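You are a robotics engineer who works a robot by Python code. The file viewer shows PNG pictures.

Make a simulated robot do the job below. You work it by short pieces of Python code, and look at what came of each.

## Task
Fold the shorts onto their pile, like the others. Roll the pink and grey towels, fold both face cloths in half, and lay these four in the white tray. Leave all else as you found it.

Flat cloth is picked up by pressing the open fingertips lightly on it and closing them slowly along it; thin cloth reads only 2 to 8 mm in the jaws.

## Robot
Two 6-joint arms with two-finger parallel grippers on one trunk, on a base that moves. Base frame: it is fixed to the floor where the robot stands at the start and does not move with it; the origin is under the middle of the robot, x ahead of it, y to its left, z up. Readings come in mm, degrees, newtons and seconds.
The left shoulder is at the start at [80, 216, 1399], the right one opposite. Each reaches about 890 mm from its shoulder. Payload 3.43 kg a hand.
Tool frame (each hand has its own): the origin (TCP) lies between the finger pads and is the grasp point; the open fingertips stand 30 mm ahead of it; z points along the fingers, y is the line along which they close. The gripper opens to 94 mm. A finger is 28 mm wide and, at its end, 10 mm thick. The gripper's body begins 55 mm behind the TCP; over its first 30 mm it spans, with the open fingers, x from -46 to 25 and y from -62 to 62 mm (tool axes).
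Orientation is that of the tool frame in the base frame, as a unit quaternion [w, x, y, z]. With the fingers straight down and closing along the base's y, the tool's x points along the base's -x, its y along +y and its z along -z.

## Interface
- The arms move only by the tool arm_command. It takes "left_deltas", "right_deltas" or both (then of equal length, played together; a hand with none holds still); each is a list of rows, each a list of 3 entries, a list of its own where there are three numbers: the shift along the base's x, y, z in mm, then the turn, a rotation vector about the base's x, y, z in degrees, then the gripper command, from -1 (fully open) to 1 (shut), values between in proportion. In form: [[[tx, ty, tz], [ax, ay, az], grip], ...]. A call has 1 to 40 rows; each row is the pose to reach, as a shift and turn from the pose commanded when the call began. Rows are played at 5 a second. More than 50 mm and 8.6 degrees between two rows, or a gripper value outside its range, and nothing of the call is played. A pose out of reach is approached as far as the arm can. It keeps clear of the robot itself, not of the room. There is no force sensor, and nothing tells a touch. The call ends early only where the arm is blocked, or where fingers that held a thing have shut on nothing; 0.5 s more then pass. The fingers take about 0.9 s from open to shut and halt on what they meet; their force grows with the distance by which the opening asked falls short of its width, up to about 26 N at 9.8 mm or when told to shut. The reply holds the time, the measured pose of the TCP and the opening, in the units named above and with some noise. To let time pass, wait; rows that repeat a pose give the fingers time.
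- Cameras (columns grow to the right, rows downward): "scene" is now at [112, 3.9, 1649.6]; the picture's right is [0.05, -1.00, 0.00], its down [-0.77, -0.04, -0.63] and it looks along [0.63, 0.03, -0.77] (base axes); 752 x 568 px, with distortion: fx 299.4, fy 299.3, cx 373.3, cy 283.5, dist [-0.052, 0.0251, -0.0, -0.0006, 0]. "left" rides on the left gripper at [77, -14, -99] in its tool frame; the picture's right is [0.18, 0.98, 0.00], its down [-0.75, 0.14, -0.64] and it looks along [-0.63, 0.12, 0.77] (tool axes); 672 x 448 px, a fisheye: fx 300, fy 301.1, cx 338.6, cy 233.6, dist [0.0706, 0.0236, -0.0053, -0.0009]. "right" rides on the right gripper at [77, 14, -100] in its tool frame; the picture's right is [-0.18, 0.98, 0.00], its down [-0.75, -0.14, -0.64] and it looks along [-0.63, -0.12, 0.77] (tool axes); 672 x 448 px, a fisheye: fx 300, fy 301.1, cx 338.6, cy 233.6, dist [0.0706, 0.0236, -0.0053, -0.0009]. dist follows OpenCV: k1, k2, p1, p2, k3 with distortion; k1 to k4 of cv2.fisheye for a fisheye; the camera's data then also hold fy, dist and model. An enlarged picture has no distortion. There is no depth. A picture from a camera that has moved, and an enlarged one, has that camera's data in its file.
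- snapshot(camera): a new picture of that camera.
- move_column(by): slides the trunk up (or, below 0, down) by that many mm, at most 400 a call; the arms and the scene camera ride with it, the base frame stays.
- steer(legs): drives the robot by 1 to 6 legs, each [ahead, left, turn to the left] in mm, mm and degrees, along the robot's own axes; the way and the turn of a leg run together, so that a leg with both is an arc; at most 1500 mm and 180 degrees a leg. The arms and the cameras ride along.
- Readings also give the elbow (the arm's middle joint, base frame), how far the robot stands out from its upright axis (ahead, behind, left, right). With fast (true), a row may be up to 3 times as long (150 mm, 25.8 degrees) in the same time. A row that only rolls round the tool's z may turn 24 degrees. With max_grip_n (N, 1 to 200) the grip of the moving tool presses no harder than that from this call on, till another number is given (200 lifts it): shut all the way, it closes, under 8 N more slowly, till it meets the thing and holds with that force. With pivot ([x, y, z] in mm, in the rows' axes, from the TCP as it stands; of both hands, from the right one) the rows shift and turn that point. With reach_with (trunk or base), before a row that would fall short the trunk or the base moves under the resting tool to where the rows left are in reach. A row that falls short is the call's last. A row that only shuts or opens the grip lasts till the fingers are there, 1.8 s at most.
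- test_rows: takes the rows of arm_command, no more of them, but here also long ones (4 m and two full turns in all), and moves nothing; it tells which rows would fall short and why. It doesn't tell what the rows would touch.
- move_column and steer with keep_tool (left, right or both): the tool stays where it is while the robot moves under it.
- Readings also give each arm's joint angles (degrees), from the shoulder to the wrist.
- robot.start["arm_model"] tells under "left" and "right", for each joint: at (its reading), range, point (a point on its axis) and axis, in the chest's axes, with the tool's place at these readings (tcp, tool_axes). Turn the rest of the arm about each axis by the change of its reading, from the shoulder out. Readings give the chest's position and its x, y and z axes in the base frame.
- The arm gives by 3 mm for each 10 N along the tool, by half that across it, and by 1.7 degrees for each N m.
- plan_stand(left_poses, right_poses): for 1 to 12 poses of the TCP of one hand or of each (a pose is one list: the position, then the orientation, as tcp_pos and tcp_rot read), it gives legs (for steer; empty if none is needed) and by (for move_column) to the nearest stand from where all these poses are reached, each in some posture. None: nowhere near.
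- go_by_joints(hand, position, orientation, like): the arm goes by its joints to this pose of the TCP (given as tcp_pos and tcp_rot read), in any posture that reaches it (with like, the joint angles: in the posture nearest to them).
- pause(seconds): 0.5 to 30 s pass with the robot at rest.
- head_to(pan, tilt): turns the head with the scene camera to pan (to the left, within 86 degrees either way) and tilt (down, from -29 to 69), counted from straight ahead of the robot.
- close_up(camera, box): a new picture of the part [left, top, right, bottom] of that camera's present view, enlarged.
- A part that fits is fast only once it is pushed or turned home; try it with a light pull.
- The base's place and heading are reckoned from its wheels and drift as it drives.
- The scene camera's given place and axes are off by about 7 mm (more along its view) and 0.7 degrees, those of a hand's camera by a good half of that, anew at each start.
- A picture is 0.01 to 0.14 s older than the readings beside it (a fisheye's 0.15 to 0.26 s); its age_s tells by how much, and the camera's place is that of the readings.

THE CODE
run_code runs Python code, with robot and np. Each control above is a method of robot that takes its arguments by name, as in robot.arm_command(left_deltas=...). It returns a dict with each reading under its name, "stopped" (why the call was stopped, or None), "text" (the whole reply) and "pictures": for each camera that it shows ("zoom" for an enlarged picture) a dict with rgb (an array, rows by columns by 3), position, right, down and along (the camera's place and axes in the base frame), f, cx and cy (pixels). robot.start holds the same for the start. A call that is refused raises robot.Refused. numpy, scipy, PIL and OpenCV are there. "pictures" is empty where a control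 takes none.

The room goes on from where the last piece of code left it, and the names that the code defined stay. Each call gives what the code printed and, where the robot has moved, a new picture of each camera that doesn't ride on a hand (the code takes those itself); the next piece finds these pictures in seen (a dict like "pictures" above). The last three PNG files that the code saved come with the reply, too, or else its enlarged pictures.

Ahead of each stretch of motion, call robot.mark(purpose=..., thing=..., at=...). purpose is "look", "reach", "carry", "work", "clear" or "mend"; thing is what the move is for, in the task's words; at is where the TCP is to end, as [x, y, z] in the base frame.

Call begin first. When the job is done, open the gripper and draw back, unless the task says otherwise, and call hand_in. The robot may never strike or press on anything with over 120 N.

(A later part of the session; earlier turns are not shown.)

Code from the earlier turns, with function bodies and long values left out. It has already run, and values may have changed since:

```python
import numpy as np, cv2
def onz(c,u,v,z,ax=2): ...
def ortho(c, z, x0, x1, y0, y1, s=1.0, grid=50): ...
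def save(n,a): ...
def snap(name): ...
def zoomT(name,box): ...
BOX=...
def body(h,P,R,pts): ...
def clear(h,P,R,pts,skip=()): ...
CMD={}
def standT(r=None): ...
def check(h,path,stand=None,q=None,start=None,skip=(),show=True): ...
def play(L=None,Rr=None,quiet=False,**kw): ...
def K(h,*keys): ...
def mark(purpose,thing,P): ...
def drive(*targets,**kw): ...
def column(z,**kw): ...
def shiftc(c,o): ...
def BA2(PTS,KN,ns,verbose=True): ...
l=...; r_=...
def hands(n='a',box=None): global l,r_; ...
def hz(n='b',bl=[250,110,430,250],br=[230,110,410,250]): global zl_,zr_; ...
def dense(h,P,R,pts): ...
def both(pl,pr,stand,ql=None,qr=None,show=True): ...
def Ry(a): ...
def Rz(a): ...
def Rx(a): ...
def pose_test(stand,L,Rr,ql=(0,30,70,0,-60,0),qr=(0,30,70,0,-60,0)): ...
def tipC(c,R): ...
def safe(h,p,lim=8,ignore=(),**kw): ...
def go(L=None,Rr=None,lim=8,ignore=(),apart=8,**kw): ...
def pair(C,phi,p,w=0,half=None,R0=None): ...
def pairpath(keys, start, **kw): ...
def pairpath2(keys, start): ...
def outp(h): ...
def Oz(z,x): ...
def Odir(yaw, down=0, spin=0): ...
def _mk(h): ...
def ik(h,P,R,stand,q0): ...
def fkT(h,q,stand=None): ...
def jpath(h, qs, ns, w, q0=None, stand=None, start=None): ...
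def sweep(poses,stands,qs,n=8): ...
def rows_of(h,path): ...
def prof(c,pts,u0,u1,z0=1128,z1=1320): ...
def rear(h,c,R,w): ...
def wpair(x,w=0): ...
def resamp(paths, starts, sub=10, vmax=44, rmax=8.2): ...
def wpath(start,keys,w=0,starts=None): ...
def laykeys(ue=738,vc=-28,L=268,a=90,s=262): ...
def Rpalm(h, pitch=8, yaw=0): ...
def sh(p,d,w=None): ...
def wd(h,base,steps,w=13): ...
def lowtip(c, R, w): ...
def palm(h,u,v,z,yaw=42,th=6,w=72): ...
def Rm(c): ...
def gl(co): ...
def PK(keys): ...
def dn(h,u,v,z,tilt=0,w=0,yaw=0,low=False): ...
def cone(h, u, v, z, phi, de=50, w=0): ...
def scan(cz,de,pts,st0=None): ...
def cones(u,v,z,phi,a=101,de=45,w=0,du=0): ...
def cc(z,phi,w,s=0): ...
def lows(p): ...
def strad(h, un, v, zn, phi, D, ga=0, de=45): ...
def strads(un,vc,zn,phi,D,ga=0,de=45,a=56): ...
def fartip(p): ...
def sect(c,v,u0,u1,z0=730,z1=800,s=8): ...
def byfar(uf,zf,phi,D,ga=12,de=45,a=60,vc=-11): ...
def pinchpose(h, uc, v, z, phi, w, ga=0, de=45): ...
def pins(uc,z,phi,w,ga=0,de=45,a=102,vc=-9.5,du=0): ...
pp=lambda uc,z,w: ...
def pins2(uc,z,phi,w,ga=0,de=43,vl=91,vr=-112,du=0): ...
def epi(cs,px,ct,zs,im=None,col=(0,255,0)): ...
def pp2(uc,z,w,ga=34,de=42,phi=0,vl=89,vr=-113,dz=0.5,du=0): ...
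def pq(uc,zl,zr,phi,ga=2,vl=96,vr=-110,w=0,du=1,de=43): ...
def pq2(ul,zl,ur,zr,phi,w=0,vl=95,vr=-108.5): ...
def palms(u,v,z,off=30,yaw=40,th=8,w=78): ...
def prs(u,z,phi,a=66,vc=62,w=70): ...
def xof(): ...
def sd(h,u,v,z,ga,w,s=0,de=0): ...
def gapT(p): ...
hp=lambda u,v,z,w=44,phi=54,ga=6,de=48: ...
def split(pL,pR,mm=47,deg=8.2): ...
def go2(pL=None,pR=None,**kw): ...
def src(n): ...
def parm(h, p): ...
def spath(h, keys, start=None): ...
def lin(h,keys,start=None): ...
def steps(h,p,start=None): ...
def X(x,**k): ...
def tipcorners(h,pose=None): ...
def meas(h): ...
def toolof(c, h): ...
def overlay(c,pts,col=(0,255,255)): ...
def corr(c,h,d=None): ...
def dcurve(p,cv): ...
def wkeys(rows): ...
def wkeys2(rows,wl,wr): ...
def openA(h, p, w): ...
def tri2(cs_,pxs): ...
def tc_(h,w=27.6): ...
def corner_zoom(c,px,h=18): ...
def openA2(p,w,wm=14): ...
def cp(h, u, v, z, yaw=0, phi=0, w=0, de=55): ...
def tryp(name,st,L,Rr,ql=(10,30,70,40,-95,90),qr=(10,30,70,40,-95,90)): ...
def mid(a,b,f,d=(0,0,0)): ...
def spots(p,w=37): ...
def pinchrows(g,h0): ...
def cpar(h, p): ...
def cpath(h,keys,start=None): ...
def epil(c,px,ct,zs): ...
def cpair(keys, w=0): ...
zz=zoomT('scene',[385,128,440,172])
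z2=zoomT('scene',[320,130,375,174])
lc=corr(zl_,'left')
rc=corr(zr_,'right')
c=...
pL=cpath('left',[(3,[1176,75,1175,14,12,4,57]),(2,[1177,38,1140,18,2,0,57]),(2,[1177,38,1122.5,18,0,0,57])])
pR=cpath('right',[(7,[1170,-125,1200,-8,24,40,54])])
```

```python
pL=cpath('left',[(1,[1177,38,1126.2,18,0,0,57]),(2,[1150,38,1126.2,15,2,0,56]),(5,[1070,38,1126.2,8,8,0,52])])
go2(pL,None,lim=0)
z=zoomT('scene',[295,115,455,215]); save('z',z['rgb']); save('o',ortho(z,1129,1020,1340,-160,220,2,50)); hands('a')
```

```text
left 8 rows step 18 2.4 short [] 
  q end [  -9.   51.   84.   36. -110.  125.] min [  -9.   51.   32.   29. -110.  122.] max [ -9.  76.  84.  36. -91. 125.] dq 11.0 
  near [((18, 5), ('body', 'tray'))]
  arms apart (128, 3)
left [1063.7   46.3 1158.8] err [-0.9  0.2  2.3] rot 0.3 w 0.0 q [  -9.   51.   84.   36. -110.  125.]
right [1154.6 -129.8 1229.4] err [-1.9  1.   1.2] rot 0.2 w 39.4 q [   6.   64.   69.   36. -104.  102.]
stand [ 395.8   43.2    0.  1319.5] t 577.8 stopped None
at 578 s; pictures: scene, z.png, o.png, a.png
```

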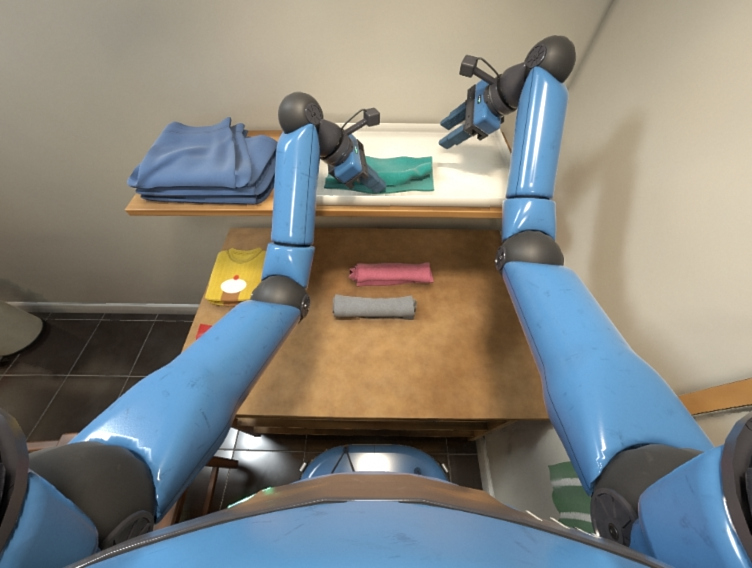

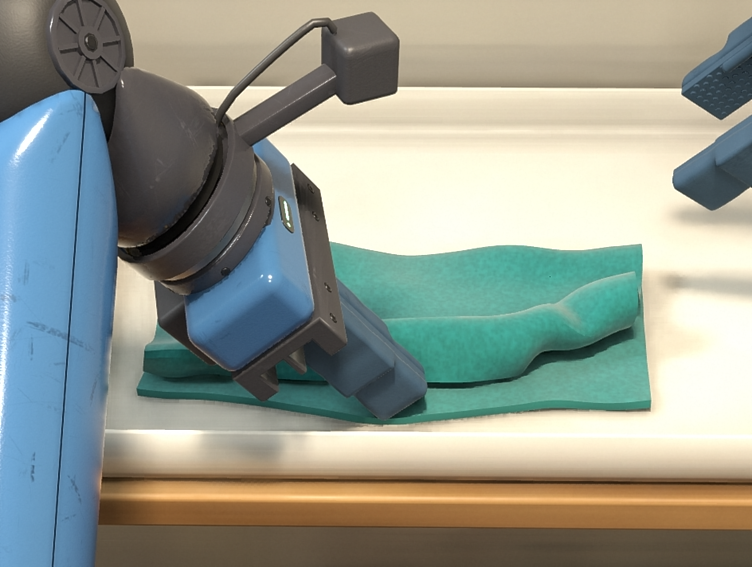

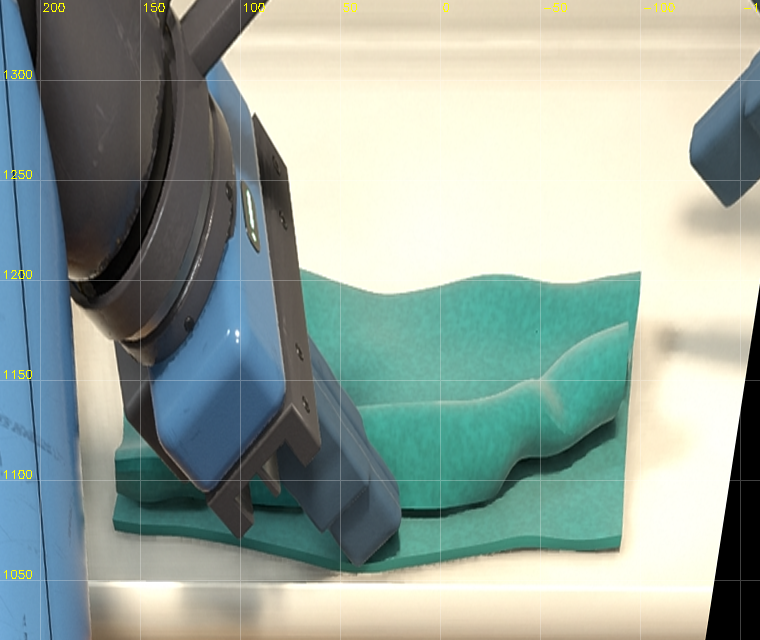

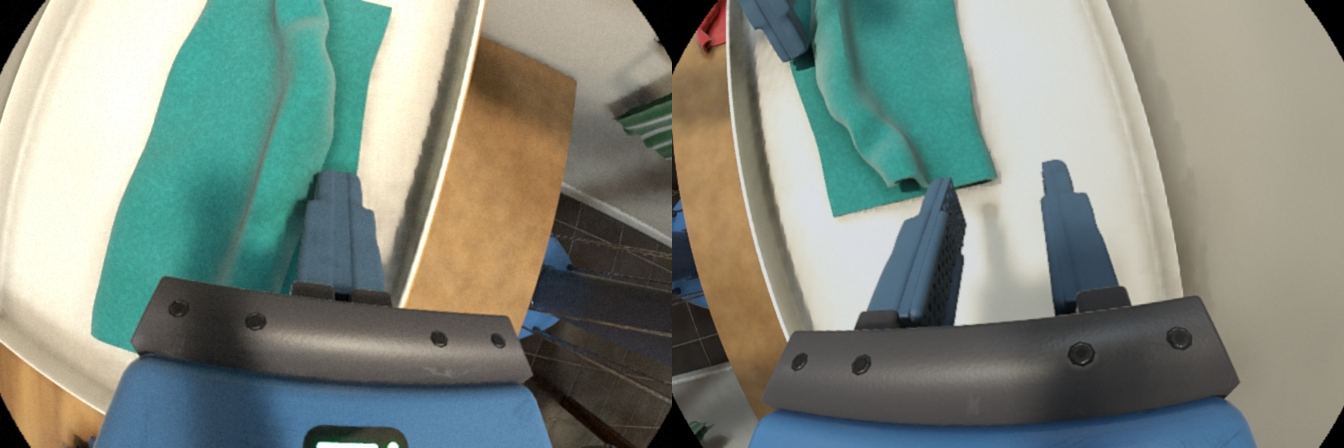

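```python
pL=cpath('left',[(2,[1057,38,1127,5,10,0,49]),(2,[1066,48,1160,5,12,10,49]),(3,[1125,115,1182,8,4,32,52]),(3,[1166,147,1166,10,-3,40,54])])
pR=cpath('right',[(4,[1170,-125,1200,-8,24,40,54]),(6,[1160,-82,1175,-10,-3,40,54])])
go2(pL,pR,lim=0)
z=zoomT('scene',[295,125,455,215]); save('z',z['rgb']); hz('b',[220,110,460,330],[220,110,460,330])
lc=corr(zl_,'left'); rc=corr(zr_,'right')
save('o',np.hstack([ortho(lc,1131,1030,1220,70,190,4,20),ortho(rc,1131,1030,1220,-120,0,4,20)]))
```

```text
left 10 rows step 37 3.8 short [] 
  q end [   1.   82.   25.   37. -101.  109.] min [  -9.   48.   25.   37. -113.  109.] max [   1.   82.   88.   41. -101.  124.] dq 17.0 
  near [((18, 1), ('body', 'tray')), ((38, 9), ('body', 'pile'))]
right 10 rows step 12 7.0 short [] 
  q end [   3.   80.   31.   38. -105.  110.] min [   3.   64.   31.   37. -107.  102.] max [   7.   80.   68.   38. -104.  110.] dq 14.0 
  near []
  arms apart (151, 0)
left [1166.1  155.2 1196.7] err [-0.2  0.4 -0.2] rot 0.3 w 38.4 q [   2.   81.   28.   37. -102.  110.]
right [1159.5  -89.2 1206.9] err [-0.7  0.6  1. ] rot 0.5 w 39.4 q [   3.   80.   31.   37. -106.  110.]
stand [ 396.3   43.     0.  1319.5] t 581.0 stopped None
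at 581 s; pictures: scene, z.png, b.png, o.png
```

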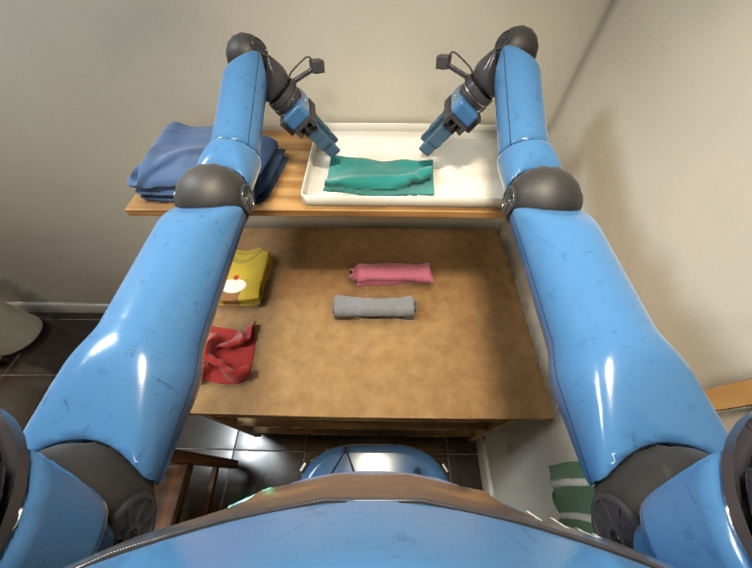

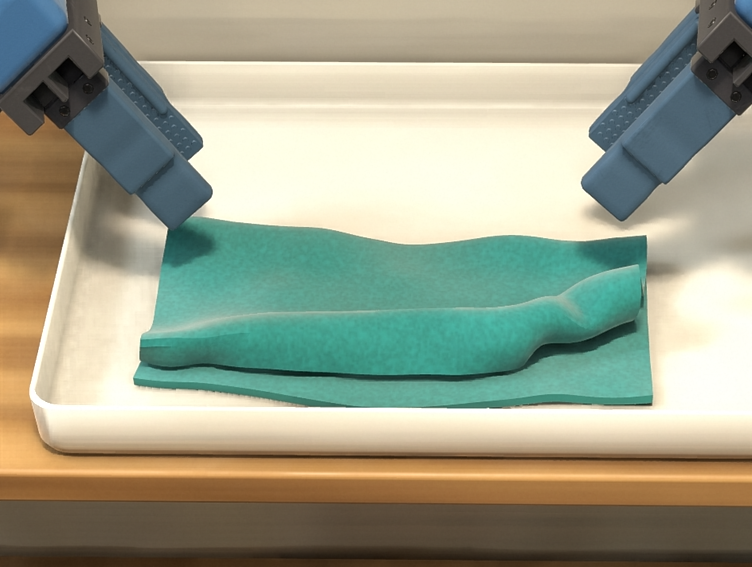

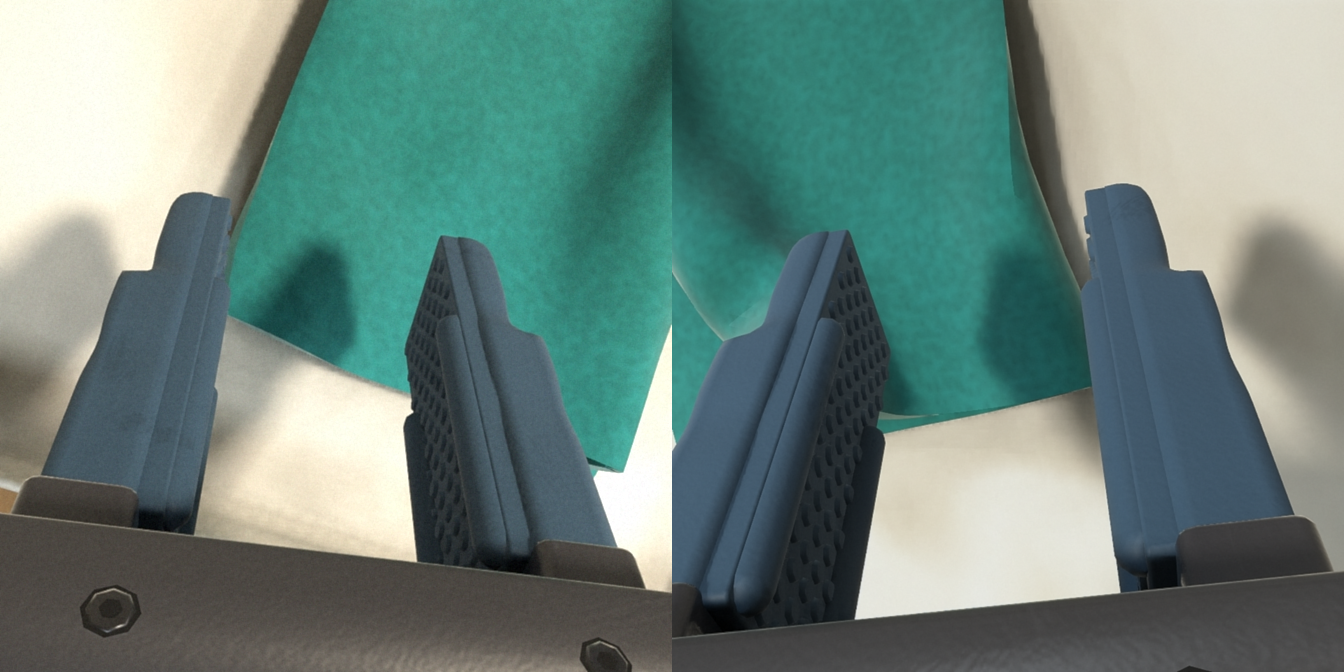

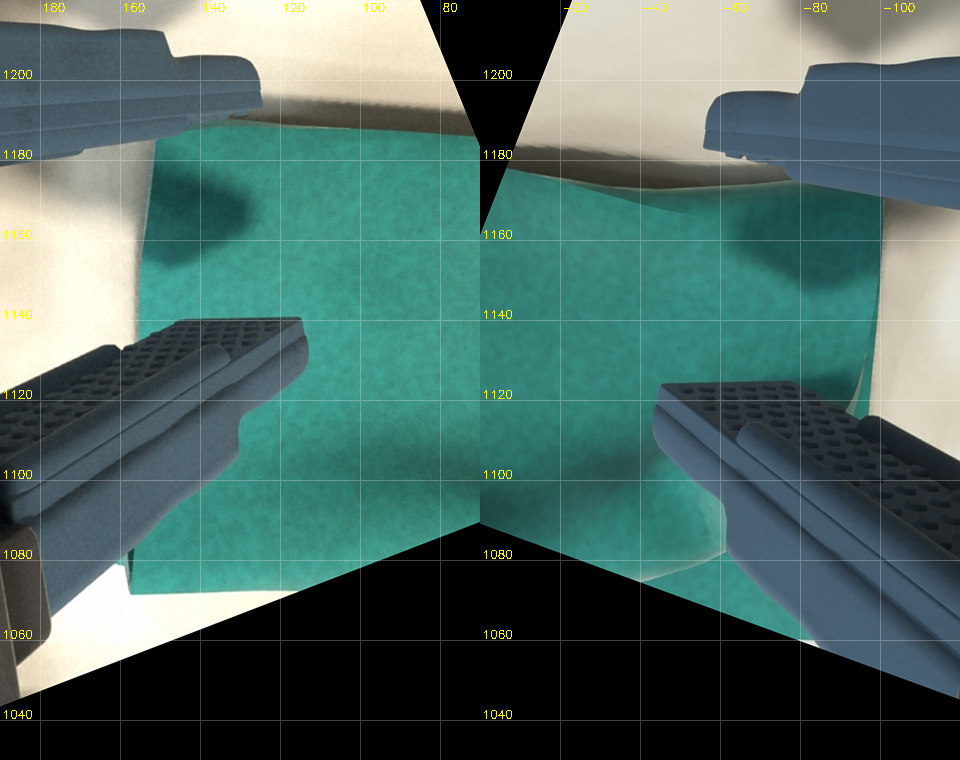

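```python
def nearpin(h,un,v,zn,yaw,phi,w,de):
    # cp pose whose near pad's lowest corner is at (un,v,zn)
    p=cp(h,un,v,zn,yaw,phi,w,de); y=p[1][:,1]*np.sign(p[1][0,1]); p[0]=p[0]+y*w/2; return p
seqL=[nearpin('left',1165,139,zz,13,-4.5,w_,49) for zz,w_ in ((1146,34),(1129.5,34),(1129.5,27),(1129.5,20),(1129.8,13),(1130,6))]
seqR=[nearpin('right',1150,-81,zz,-9,-4.5,w_,51) for zz,w_ in ((1149,34),(1129,34),(1129,27),(1129,20),(1129.3,13),(1129.5,6))]
seqL.append(sh(seqL[-1],[0,0,0],0)); seqR.append(sh(seqR[-1],[0,0,0],0))
mark('reach','green face cloth',seqR[-1][0])
go2(seqL,seqR,lim=5)
hz('b',[250,120,430,300],[240,120,420,300]); z=zoomT('scene',[305,135,455,210]); save('z',z['rgb'])
```

```text
left 7 rows step 27 6.2 short [(0, 4), (1, 4)] 
  q end [  2.  75.  32.  42. -99. 112.] min [  2.  75.  14.  41. -99. 105.] max [  2.  84.  32.  42. -92. 112.] dq 10.0 
  near [((6, 1), ('body', 'pile')), ((24, 1), ('body', 'tray'))]
right 7 rows step 29 3.4 short [(0, 2), (1, 2)] 
  q end [   4.   74.   34.   41. -104.  108.] min [   4.   74.   14.   39. -104.  101.] max [  4.  85.  34.  41. -96. 108.] dq 7.0 
  near [((17, 1), ('body', 'tray'))]
  arms apart (182, 5)
NOT PLAYED
Traceback (most recent call last):
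  File "code284", line 9, in <module>
    go2(seqL,seqR,lim=5)
    ~~~^^^^^^^^^^^^^^^^^
  File "code190", line 16, in go2
    def go2(pL=None,pR=None,**kw): return go(*split(pL,pR),**kw)
                                          ~~^^^^^^^^^^^^^^^^^^^^
  File "code59", line 20, in go
    if not ok: print('NOT PLAYED'); raise SystemExit
                                    ^^^^^^^^^^^^^^^^
SystemExit
at 581 s; pictures: none, as the robot has not moved
```

```python
seqL=[nearpin('left',1165,137,zz,18,-3.5,w_,52) for zz,w_ in ((1146,34),(1129.5,34),(1129.5,27),(1129.5,20),(1129.8,13),(1130,6))]
seqR=[nearpin('right',1150,-80,zz,-12,-3.8,w_,51) for zz,w_ in ((1149,34),(1129,34),(1129,27),(1129,20),(1129.3,13),(1129.5,6))]
seqL.append(sh(seqL[-1],[0,0,0],0)); seqR.append(sh(seqR[-1],[0,0,0],0))
go2(seqL,seqR,lim=5)
hz('b',[250,120,430,300],[240,120,420,300]); z=zoomT('scene',[305,135,455,210]); save('z',z['rgb'])
```

```text
left 8 rows step 16 4.2 short [] 
  q end [   1.   71.   42.   38. -100.  119.] min [   1.   71.   29.   37. -100.  113.] max [  1.  79.  42.  38. -96. 119.] dq 4.0 
  near [((11, 2), ('body', 'pile')), ((26, 2), ('body', 'tray'))]
right 8 rows step 20 1.9 short [] 
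  q end [   4.   70.   42.   41. -105.  113.] min [   4.   70.   30.   39. -105.  109.] max [   4.   79.   42.   41. -100.  113.] dq 3.0 
  near [((18, 2), ('body', 'tray'))]
  arms apart (179, 7)
left [1166.4  147.7 1161.3] err [-0.5  0.9  0.9] rot 0.5 w 7.1 q [   1.   70.   43.   38. -100.  120.]
right [1151.9  -89.9 1161.8] err [-1.1  0.2  2.1] rot 0.2 w 8.4 q [   4.   71.   42.   41. -105.  113.]
stand [ 395.6   43.     0.  1319.5] t 587.9 stopped None
at 588 s; pictures: scene, b.png, z.png
```

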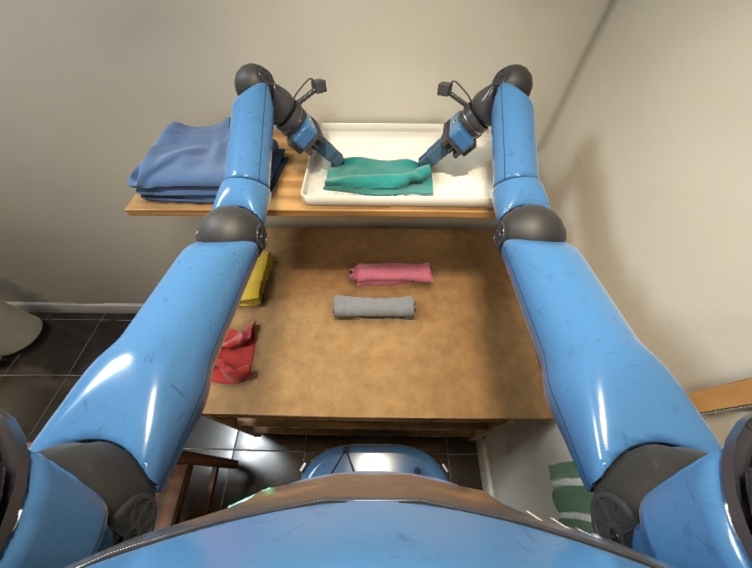

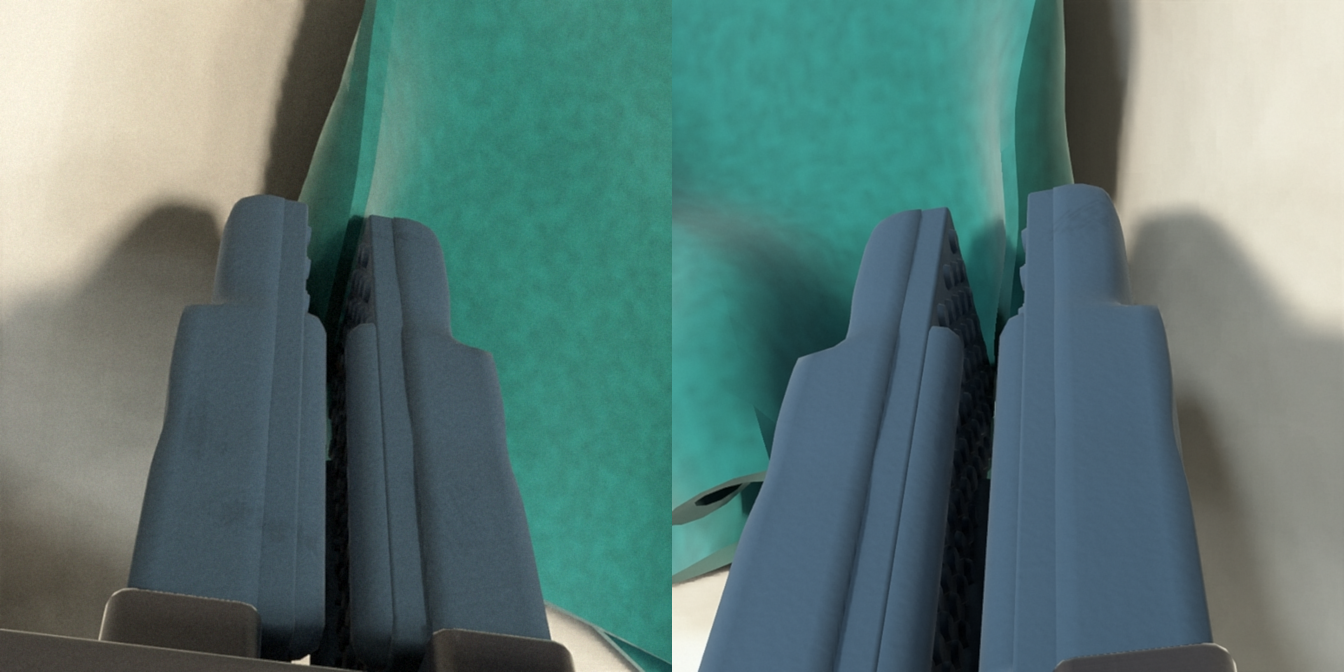

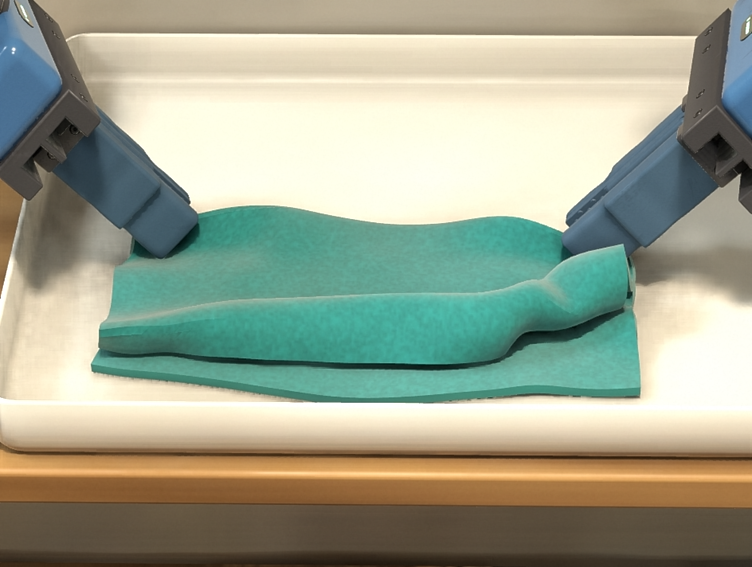

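```python
print(cpar('left',CMD['left']).round(1),cpar('right',CMD['right']).round(1))
pL=cpath('left',[(2,[1160,139,1160,14,6,0,52]),(4,[1140,141,1250,2,30,0,52])])
pR=cpath('right',[(2,[1147,-81,1160,-9,6,0,51]),(4,[1136,-80,1250,-2,30,0,52])])
mark('work','green face cloth',pR[-1][0])
go2(pL,pR,lim=5)
z=zoomT('scene',[295,95,465,210]); save('z',z['rgb']); hz('b',[200,60,480,330],[200,60,480,330])
```

```text
[1167.8  137.9 1129.8   18.    -3.5    0.    52. ] [1152.9  -80.6 1129.3  -12.    -3.8    0.    51. ]
left 6 rows step 26 7.5 short [] 
  q end [   1.   63.   79.   40. -107.  104.] min [   1.   63.   50.   37. -107.  104.] max [   1.   68.   79.   40. -102.  118.] dq 7.0 
  near [((31, 0), ('body', 'pile')), ((38, 0), ('body', 'tray'))]
right 6 rows step 25 6.8 short [] 
  q end [   4.   63.   80.   42. -108.  103.] min [   4.   63.   50.   41. -109.  103.] max [   4.   68.   80.   42. -107.  112.] dq 7.0 
  near [((37, 0), ('body', 'tray'))]
  arms apart (179, 4)
left [1125.2  149.7 1276.3] err [ 0.8  0.5 -0.2] rot 0.3 w 4.0 q [   2.   63.   79.   40. -107.  104.]
right [1120.2  -87.7 1276.5] err [-0.2  0.5 -0. ] rot 0.4 w 4.0 q [   4.   63.   80.   41. -109.  104.]
stand [ 397.    43.     0.  1319.5] t 589.7 stopped None
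at 591 s; pictures: scene, z.png, b.png
```

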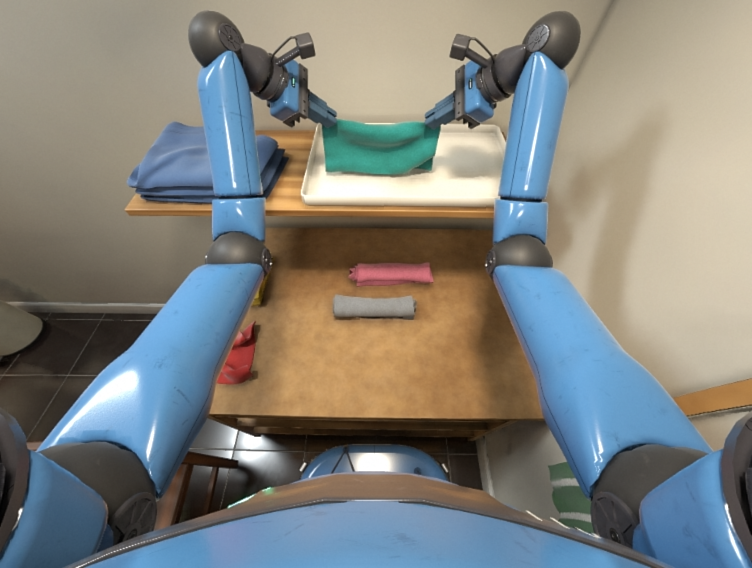

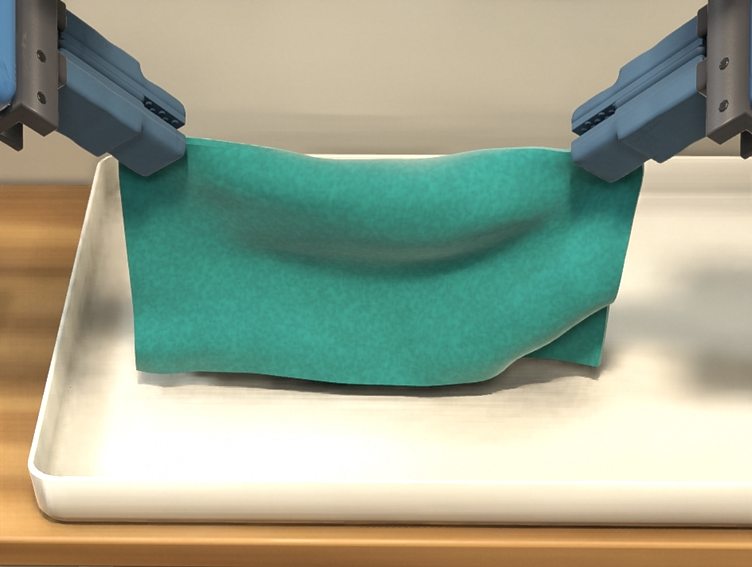

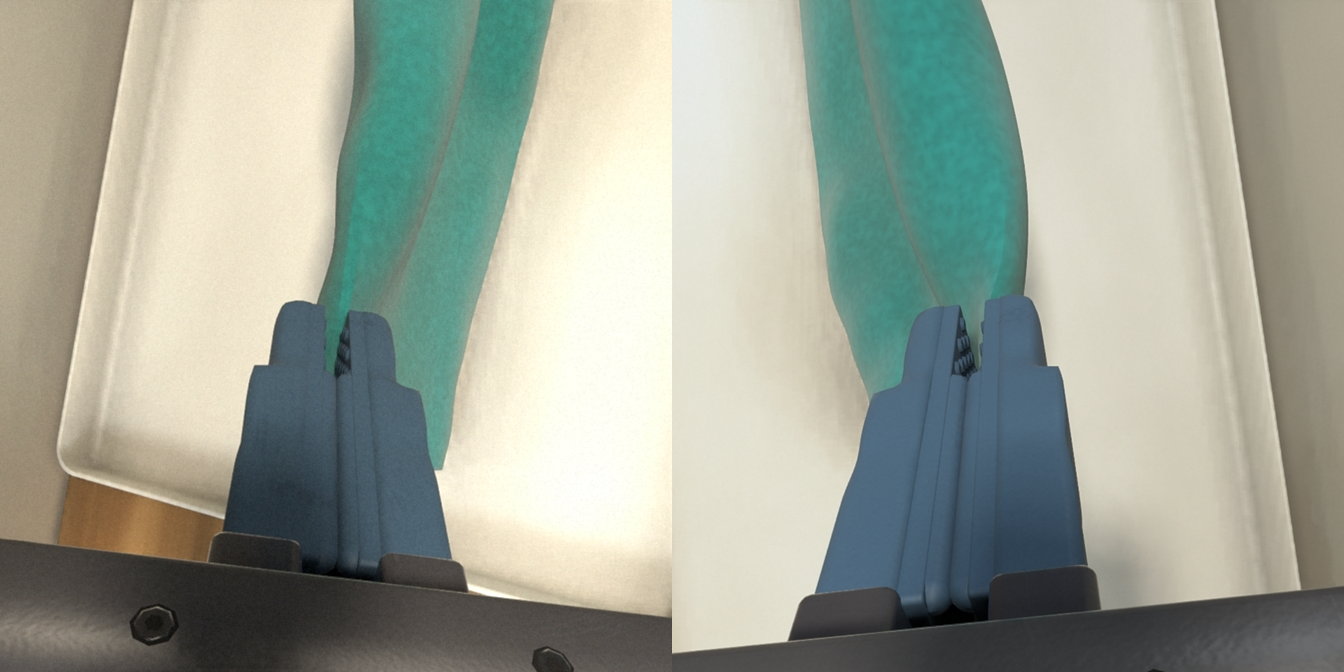

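```python
pL,pR=cpair([(3,1195,32,111,1220,36,53),(3,1252,33,111,1196,43,54),(2,1282,33,111,1168,46,55),(2,1292,33,111,1140,46,56)])
print([lows(p) for p in pL[-2:]])
mark('carry','green face cloth',pR[-1][0])
go2(pL,pR,lim=5)
z=zoomT('scene',[305,105,455,190]); save('z',z['rgb']); save('o',ortho(z,1131,1140,1360,-160,220,2,50)); hands('a')
```

```text
[array([1146.1, 1153.6, 1162.5, 1262.6]), array([1132.1, 1139.7, 1148.9, 1248.6])]
left 10 rows step 21 2.5 short [] 
  q end [  1.  71.  34.  39. -65.  71.] min [   1.   63.   34.   37. -103.   71.] max [  2.  71.  76.  39. -65. 100.] dq 6.0 
  near [((3, 9), ('body', 'pile')), ((8, 9), ('body', 'tray'))]
right 10 rows step 22 2.5 short [] 
  q end [  2.  71.  34.  40. -66.  69.] min [   2.   63.   34.   39. -105.   69.] max [  4.  71.  76.  41. -66.  99.] dq 6.0 
  near [((-15, 9), ('body', 'tray')), ((14, 9), ('body', 'shelf'))]
  arms apart (178, 9)
NOT PLAYED
Traceback (most recent call last):
  File "code287", line 5, in <module>
    go2(pL,pR,lim=5)
    ~~~^^^^^^^^^^^^^
  File "code190", line 16, in go2
    def go2(pL=None,pR=None,**kw): return go(*split(pL,pR),**kw)
                                          ~~^^^^^^^^^^^^^^^^^^^^
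  File "code59", line 20, in go
    if not ok: print('NOT PLAYED'); raise SystemExit
                                    ^^^^^^^^^^^^^^^^
SystemExit
at 591 s; pictures: none, as the robot has not moved
```

```python
import inspect
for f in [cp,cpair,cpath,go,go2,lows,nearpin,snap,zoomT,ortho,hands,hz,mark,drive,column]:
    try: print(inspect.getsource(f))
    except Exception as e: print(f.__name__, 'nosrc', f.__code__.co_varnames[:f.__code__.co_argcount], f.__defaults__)
print(BOX)
print(standT())
print(cpar('left',CMD['left']),cpar('right',CMD['right']))
hands('a')
c=snap('scene'); save(c['rgb'],'s.png')
```

```text
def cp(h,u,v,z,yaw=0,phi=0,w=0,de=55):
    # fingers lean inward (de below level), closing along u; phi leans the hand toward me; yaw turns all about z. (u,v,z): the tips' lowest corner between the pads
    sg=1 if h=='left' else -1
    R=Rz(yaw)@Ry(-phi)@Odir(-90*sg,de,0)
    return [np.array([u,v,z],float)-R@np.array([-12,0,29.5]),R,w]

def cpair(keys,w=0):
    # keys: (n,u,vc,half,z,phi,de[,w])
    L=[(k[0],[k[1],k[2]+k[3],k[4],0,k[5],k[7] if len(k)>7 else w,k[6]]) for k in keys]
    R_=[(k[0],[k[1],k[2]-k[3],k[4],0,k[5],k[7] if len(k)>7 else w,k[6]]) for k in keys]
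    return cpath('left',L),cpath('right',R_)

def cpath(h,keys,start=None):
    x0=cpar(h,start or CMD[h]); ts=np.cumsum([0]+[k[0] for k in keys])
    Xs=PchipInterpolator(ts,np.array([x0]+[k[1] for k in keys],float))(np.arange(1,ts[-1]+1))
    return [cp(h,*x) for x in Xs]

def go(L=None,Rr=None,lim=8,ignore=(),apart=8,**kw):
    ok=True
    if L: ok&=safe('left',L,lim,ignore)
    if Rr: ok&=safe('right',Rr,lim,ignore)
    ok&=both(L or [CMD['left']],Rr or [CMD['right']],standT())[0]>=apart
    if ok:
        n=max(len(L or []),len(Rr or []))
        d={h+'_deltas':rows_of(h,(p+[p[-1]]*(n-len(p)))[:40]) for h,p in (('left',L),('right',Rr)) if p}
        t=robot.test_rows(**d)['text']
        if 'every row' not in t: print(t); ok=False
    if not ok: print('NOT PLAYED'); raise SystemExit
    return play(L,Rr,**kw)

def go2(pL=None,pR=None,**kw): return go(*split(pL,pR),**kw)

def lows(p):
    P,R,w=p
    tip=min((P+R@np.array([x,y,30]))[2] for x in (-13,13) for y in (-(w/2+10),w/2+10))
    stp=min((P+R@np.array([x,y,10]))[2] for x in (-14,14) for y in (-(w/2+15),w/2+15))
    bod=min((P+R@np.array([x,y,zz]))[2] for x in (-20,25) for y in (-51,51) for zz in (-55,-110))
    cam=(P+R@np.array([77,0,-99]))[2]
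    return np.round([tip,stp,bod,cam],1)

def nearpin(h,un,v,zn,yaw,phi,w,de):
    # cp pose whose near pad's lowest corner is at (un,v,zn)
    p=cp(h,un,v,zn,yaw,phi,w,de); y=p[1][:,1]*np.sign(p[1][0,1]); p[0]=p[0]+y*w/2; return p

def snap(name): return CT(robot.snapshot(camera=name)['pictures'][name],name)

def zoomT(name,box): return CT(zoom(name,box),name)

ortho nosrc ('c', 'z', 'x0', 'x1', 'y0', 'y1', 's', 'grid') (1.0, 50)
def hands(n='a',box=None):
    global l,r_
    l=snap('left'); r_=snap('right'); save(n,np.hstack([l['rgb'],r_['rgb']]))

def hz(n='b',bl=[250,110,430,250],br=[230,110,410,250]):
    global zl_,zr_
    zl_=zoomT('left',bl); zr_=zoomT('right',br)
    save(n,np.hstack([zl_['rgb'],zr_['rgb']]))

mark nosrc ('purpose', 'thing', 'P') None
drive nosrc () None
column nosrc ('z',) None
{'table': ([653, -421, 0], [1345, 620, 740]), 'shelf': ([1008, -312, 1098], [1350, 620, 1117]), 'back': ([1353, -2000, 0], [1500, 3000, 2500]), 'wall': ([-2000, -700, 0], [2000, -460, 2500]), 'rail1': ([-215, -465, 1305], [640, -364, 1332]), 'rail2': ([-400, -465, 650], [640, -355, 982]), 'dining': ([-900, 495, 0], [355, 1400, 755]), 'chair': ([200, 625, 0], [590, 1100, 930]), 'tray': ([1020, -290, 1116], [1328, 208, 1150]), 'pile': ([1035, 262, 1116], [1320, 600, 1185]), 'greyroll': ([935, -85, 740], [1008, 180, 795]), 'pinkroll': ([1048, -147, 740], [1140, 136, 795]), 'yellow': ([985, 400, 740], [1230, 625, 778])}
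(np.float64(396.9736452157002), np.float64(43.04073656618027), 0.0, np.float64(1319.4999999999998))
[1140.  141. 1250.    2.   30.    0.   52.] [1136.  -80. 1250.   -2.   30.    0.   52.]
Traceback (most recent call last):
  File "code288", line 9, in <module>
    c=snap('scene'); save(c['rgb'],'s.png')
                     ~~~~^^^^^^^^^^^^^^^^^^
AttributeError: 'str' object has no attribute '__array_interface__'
at 591 s; pictures: a.png
```

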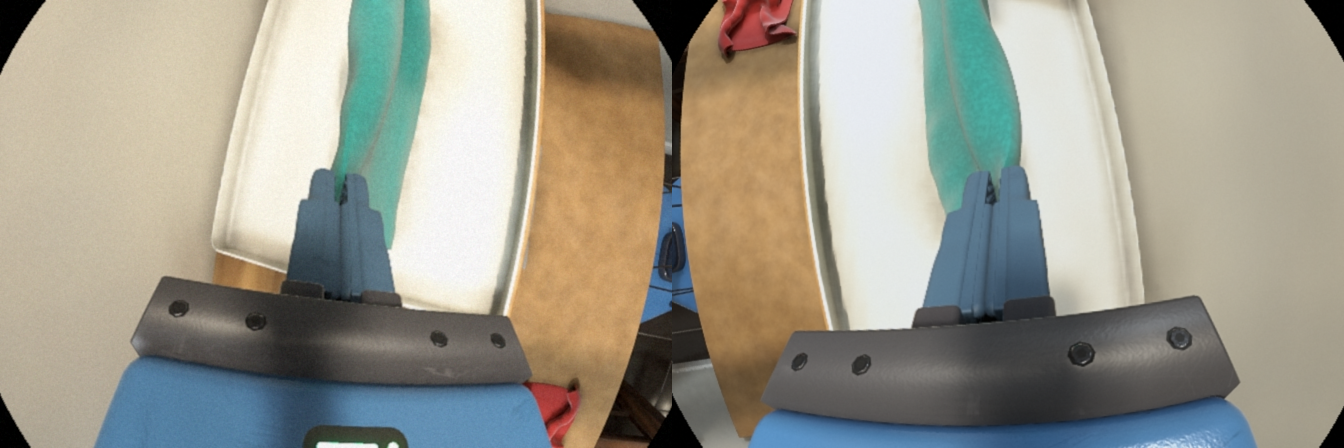

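```python
c=snap('scene'); save('s',c['rgb'])
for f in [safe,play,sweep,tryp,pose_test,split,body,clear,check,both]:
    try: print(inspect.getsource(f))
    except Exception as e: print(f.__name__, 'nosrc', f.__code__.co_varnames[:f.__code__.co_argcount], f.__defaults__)
z=zoomT('scene',[250,130,520,330]); save('z',z['rgb'])
```

```text
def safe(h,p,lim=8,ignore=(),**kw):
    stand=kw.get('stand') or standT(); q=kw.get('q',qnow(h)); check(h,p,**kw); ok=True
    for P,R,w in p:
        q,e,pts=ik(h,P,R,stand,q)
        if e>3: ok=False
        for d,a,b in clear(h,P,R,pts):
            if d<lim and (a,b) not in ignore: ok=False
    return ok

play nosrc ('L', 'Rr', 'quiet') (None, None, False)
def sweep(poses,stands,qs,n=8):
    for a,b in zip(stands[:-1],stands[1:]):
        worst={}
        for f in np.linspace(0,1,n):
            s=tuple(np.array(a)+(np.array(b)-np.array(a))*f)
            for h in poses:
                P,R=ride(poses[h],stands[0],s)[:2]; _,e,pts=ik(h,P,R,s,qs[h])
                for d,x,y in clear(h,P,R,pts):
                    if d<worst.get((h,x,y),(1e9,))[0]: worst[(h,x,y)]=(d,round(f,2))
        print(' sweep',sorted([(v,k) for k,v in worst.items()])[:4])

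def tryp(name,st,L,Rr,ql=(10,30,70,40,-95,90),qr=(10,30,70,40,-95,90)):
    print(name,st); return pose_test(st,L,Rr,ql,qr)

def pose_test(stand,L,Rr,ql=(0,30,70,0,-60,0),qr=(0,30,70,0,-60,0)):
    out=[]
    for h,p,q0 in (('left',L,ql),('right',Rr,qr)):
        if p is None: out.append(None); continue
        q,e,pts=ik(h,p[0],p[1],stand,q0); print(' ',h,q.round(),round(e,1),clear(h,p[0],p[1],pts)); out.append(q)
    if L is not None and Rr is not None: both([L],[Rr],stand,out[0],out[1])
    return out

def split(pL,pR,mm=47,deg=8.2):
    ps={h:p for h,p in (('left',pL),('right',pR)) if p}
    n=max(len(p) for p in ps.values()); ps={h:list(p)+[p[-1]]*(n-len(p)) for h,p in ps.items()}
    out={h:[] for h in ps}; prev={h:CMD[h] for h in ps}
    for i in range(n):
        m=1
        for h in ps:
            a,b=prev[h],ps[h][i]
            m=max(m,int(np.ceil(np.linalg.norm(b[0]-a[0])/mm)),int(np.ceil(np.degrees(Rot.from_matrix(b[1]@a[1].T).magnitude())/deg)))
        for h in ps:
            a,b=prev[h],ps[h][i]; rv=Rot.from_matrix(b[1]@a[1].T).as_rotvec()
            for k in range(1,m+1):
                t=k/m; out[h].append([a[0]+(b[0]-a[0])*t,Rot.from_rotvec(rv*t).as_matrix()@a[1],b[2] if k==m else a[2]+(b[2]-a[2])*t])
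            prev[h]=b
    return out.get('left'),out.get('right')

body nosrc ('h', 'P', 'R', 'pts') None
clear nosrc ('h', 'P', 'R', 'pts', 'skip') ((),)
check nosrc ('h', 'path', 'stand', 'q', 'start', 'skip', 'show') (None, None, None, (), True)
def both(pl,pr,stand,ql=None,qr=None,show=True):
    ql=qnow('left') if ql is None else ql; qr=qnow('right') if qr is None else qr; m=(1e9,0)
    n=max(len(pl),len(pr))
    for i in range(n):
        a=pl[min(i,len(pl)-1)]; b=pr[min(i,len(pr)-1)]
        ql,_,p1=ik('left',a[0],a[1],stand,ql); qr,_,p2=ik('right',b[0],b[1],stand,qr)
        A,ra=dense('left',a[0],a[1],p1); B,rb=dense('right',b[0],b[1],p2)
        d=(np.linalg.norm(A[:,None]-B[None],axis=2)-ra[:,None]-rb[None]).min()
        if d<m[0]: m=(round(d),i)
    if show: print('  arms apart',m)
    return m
at 591 s; pictures: s.png, z.png
```

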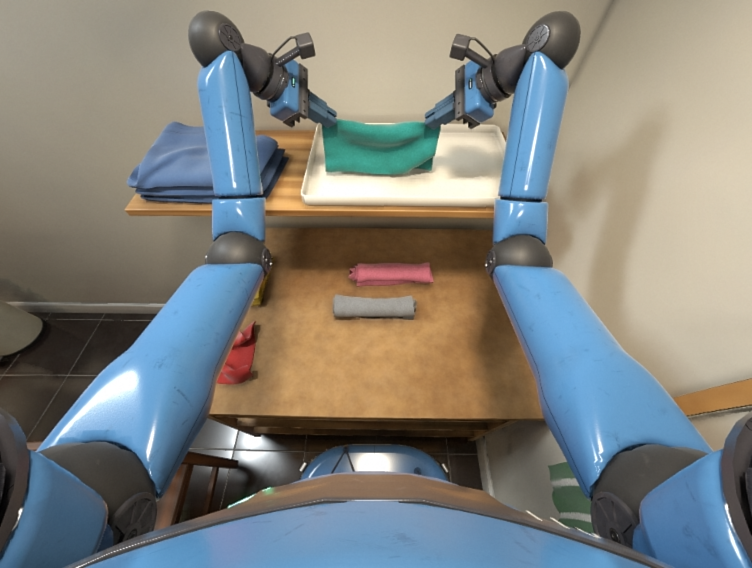

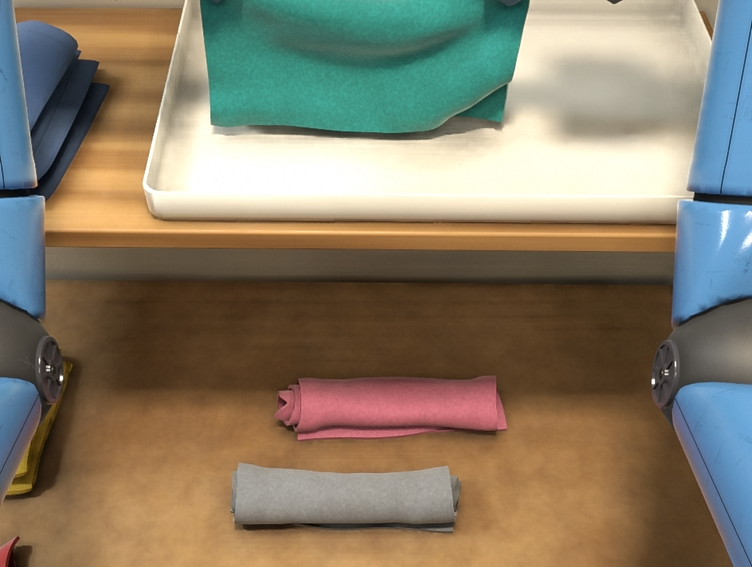

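```python
z=zoomT('scene',[385,115,465,185]); save('z',z['rgb'])
hz('b',[230,0,530,200],[160,0,460,200])
zl2=zoomT('right',[220,150,400,350]); save('c',zl2['rgb'])
```

```text
at 591 s; pictures: z.png, b.png, c.png
```

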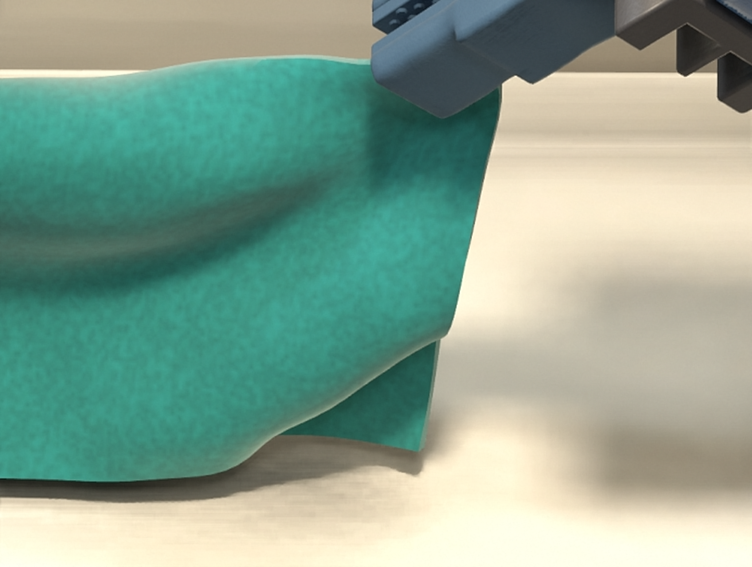

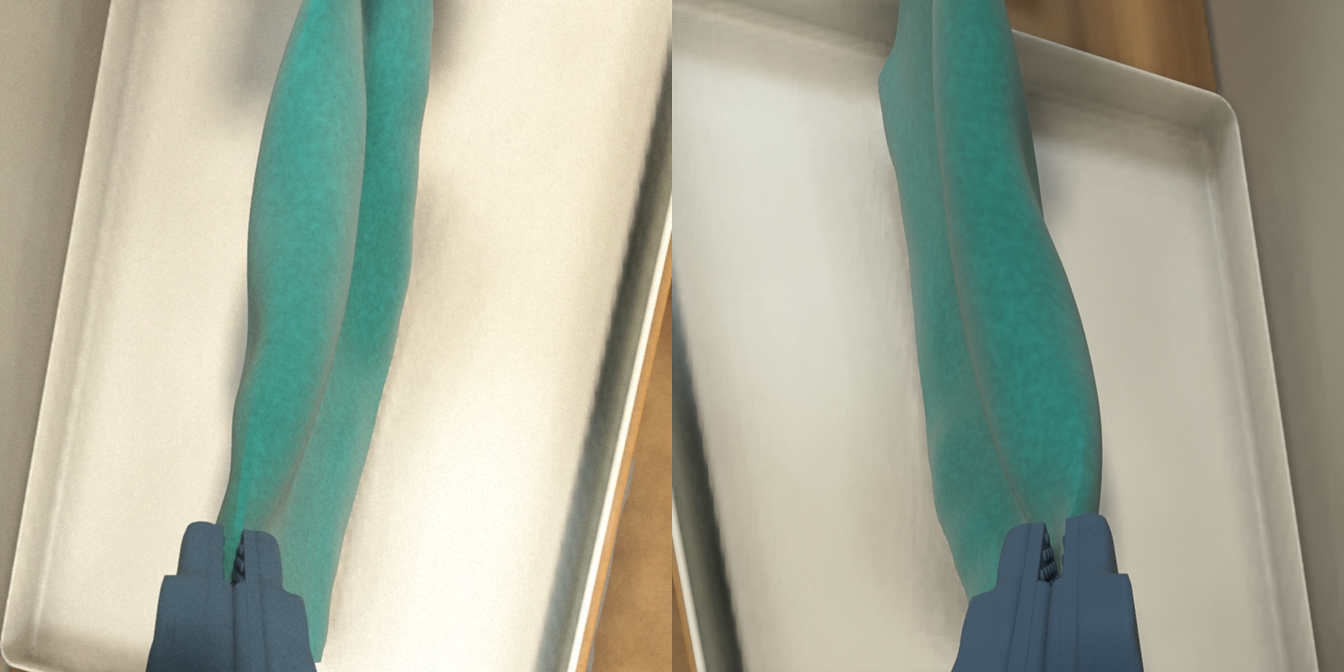

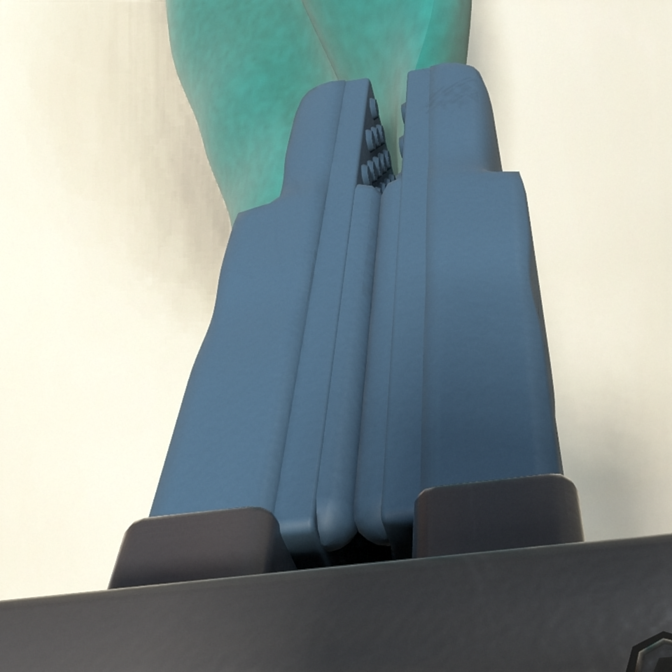

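```python
pL,pR=cpair([(4,1250,32,111,1256,39,53),(2,1285,33,111,1252,44,54),(2,1268,33,111,1232,42,55),(3,1228,33,111,1196,33,56)])
for h,p in (('left',pL),('right',pR)):
    print(safe(h,p,8,[('body','tray')]))
print(steps(pL) if 'steps' in dir() else '')
```

```text
left 11 rows step 32 3.9 short [] 
  q end [  1.  70.  52.  34. -89.  89.] min [   1.   67.   30.   34. -102.   76.] max [  1.  82.  70.  39. -73.  99.] dq 9.0 
  near []
True
right 11 rows step 33 3.9 short [] 
  q end [  2.  70.  52.  35. -90.  88.] min [   2.   66.   29.   35. -103.   74.] max [  4.  83.  71.  40. -74.  98.] dq 9.0 
  near []
True
Traceback (most recent call last):
  File "code291", line 4, in <module>
    print(steps(pL) if 'steps' in dir() else '')
          ~~~~~^^^^
TypeError: steps() missing 1 required positional argument: 'p'
at 591 s; pictures: none, as the robot has not moved
```

```python
mark('carry','green face cloth',pL[-1][0])
go(pL,pR,ignore=[('body','tray')])
hands('a'); z=zoomT('scene',[290,100,470,200]); save('z',z['rgb'])
```

```text
left 11 rows step 32 3.9 short [] 
  q end [  1.  70.  52.  34. -89.  89.] min [   1.   67.   30.   34. -102.   76.] max [  1.  82.  70.  39. -73.  99.] dq 9.0 
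  near []
right 11 rows step 33 3.9 short [] 
  q end [  2.  70.  52.  35. -90.  88.] min [   2.   66.   29.   35. -103.   74.] max [  4.  83.  71.  40. -74.  98.] dq 9.0 
  near []
  arms apart (178, 9)
left [1210.8  151.3 1222.2] err [-0.2  0.7  0.1] rot 0.4 w 4.0 q [  1.  69.  53.  35. -89.  89.]
right [1210.1  -83.5 1222.3] err [-0.9  1.   0.2] rot 0.3 w 4.0 q [  2.  70.  52.  35. -90.  88.]
stand [ 396.4   43.     0.  1319.5] t 594.0 stopped None
at 594 s; pictures: scene, a.png, z.png
```

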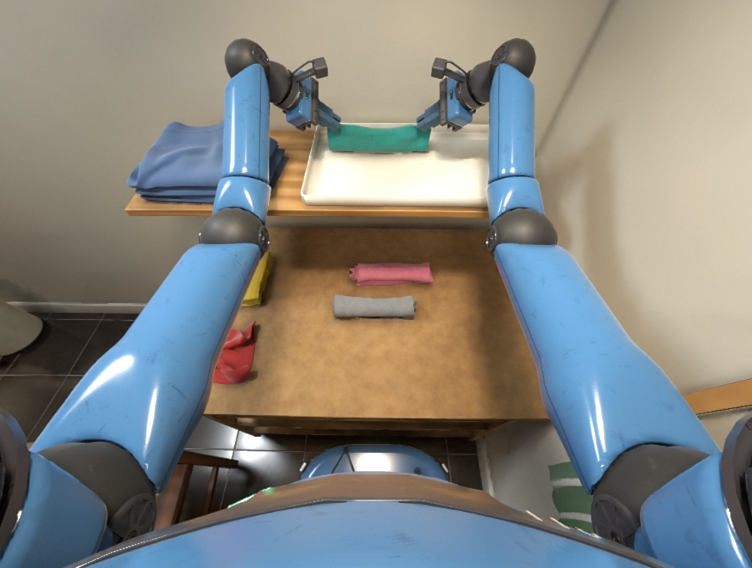

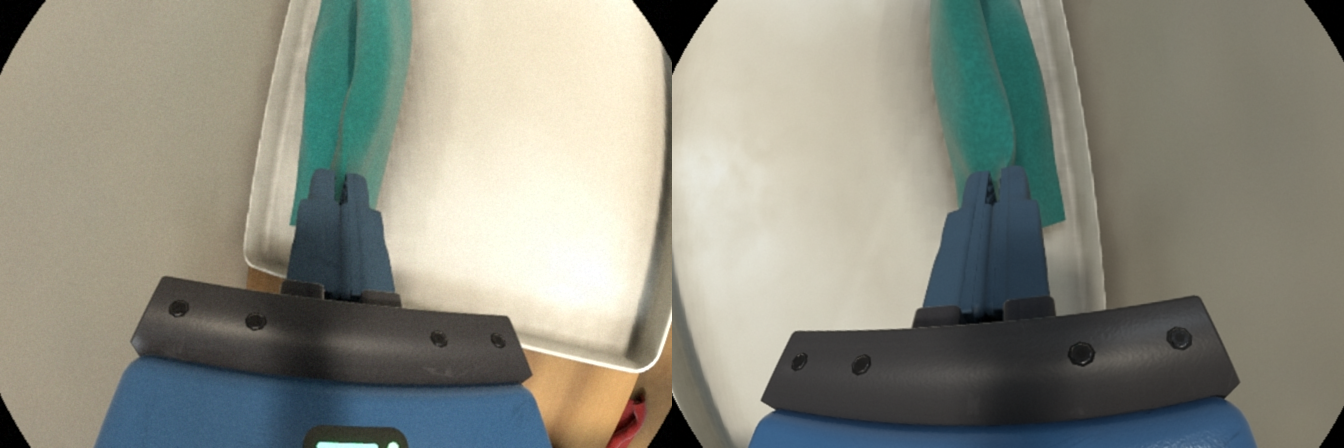

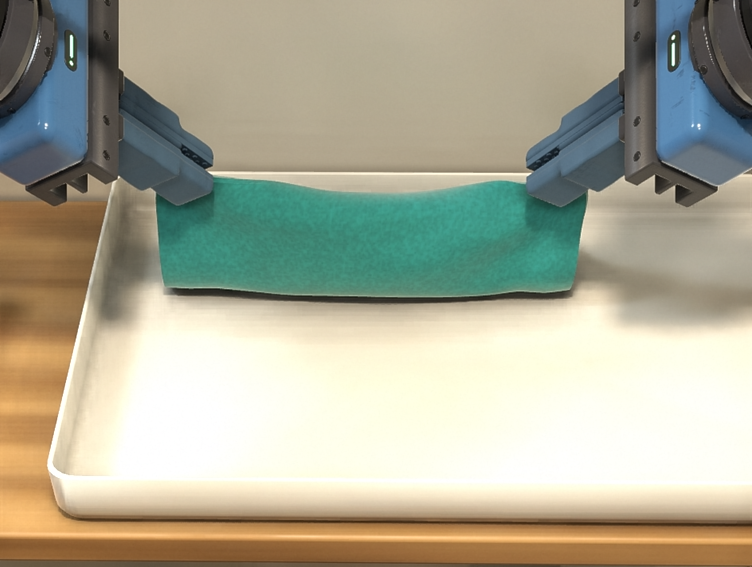

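```python
hz('b',[240,130,400,290],[280,120,440,280])
print(onz(r_,1063-672,221,1132), onz(corr(l,'left'),291,222,1132))
```

```text
[1307.8  -90.4 1132. ] [1302.6  159.6 1132. ]
at 594 s; pictures: b.png
```

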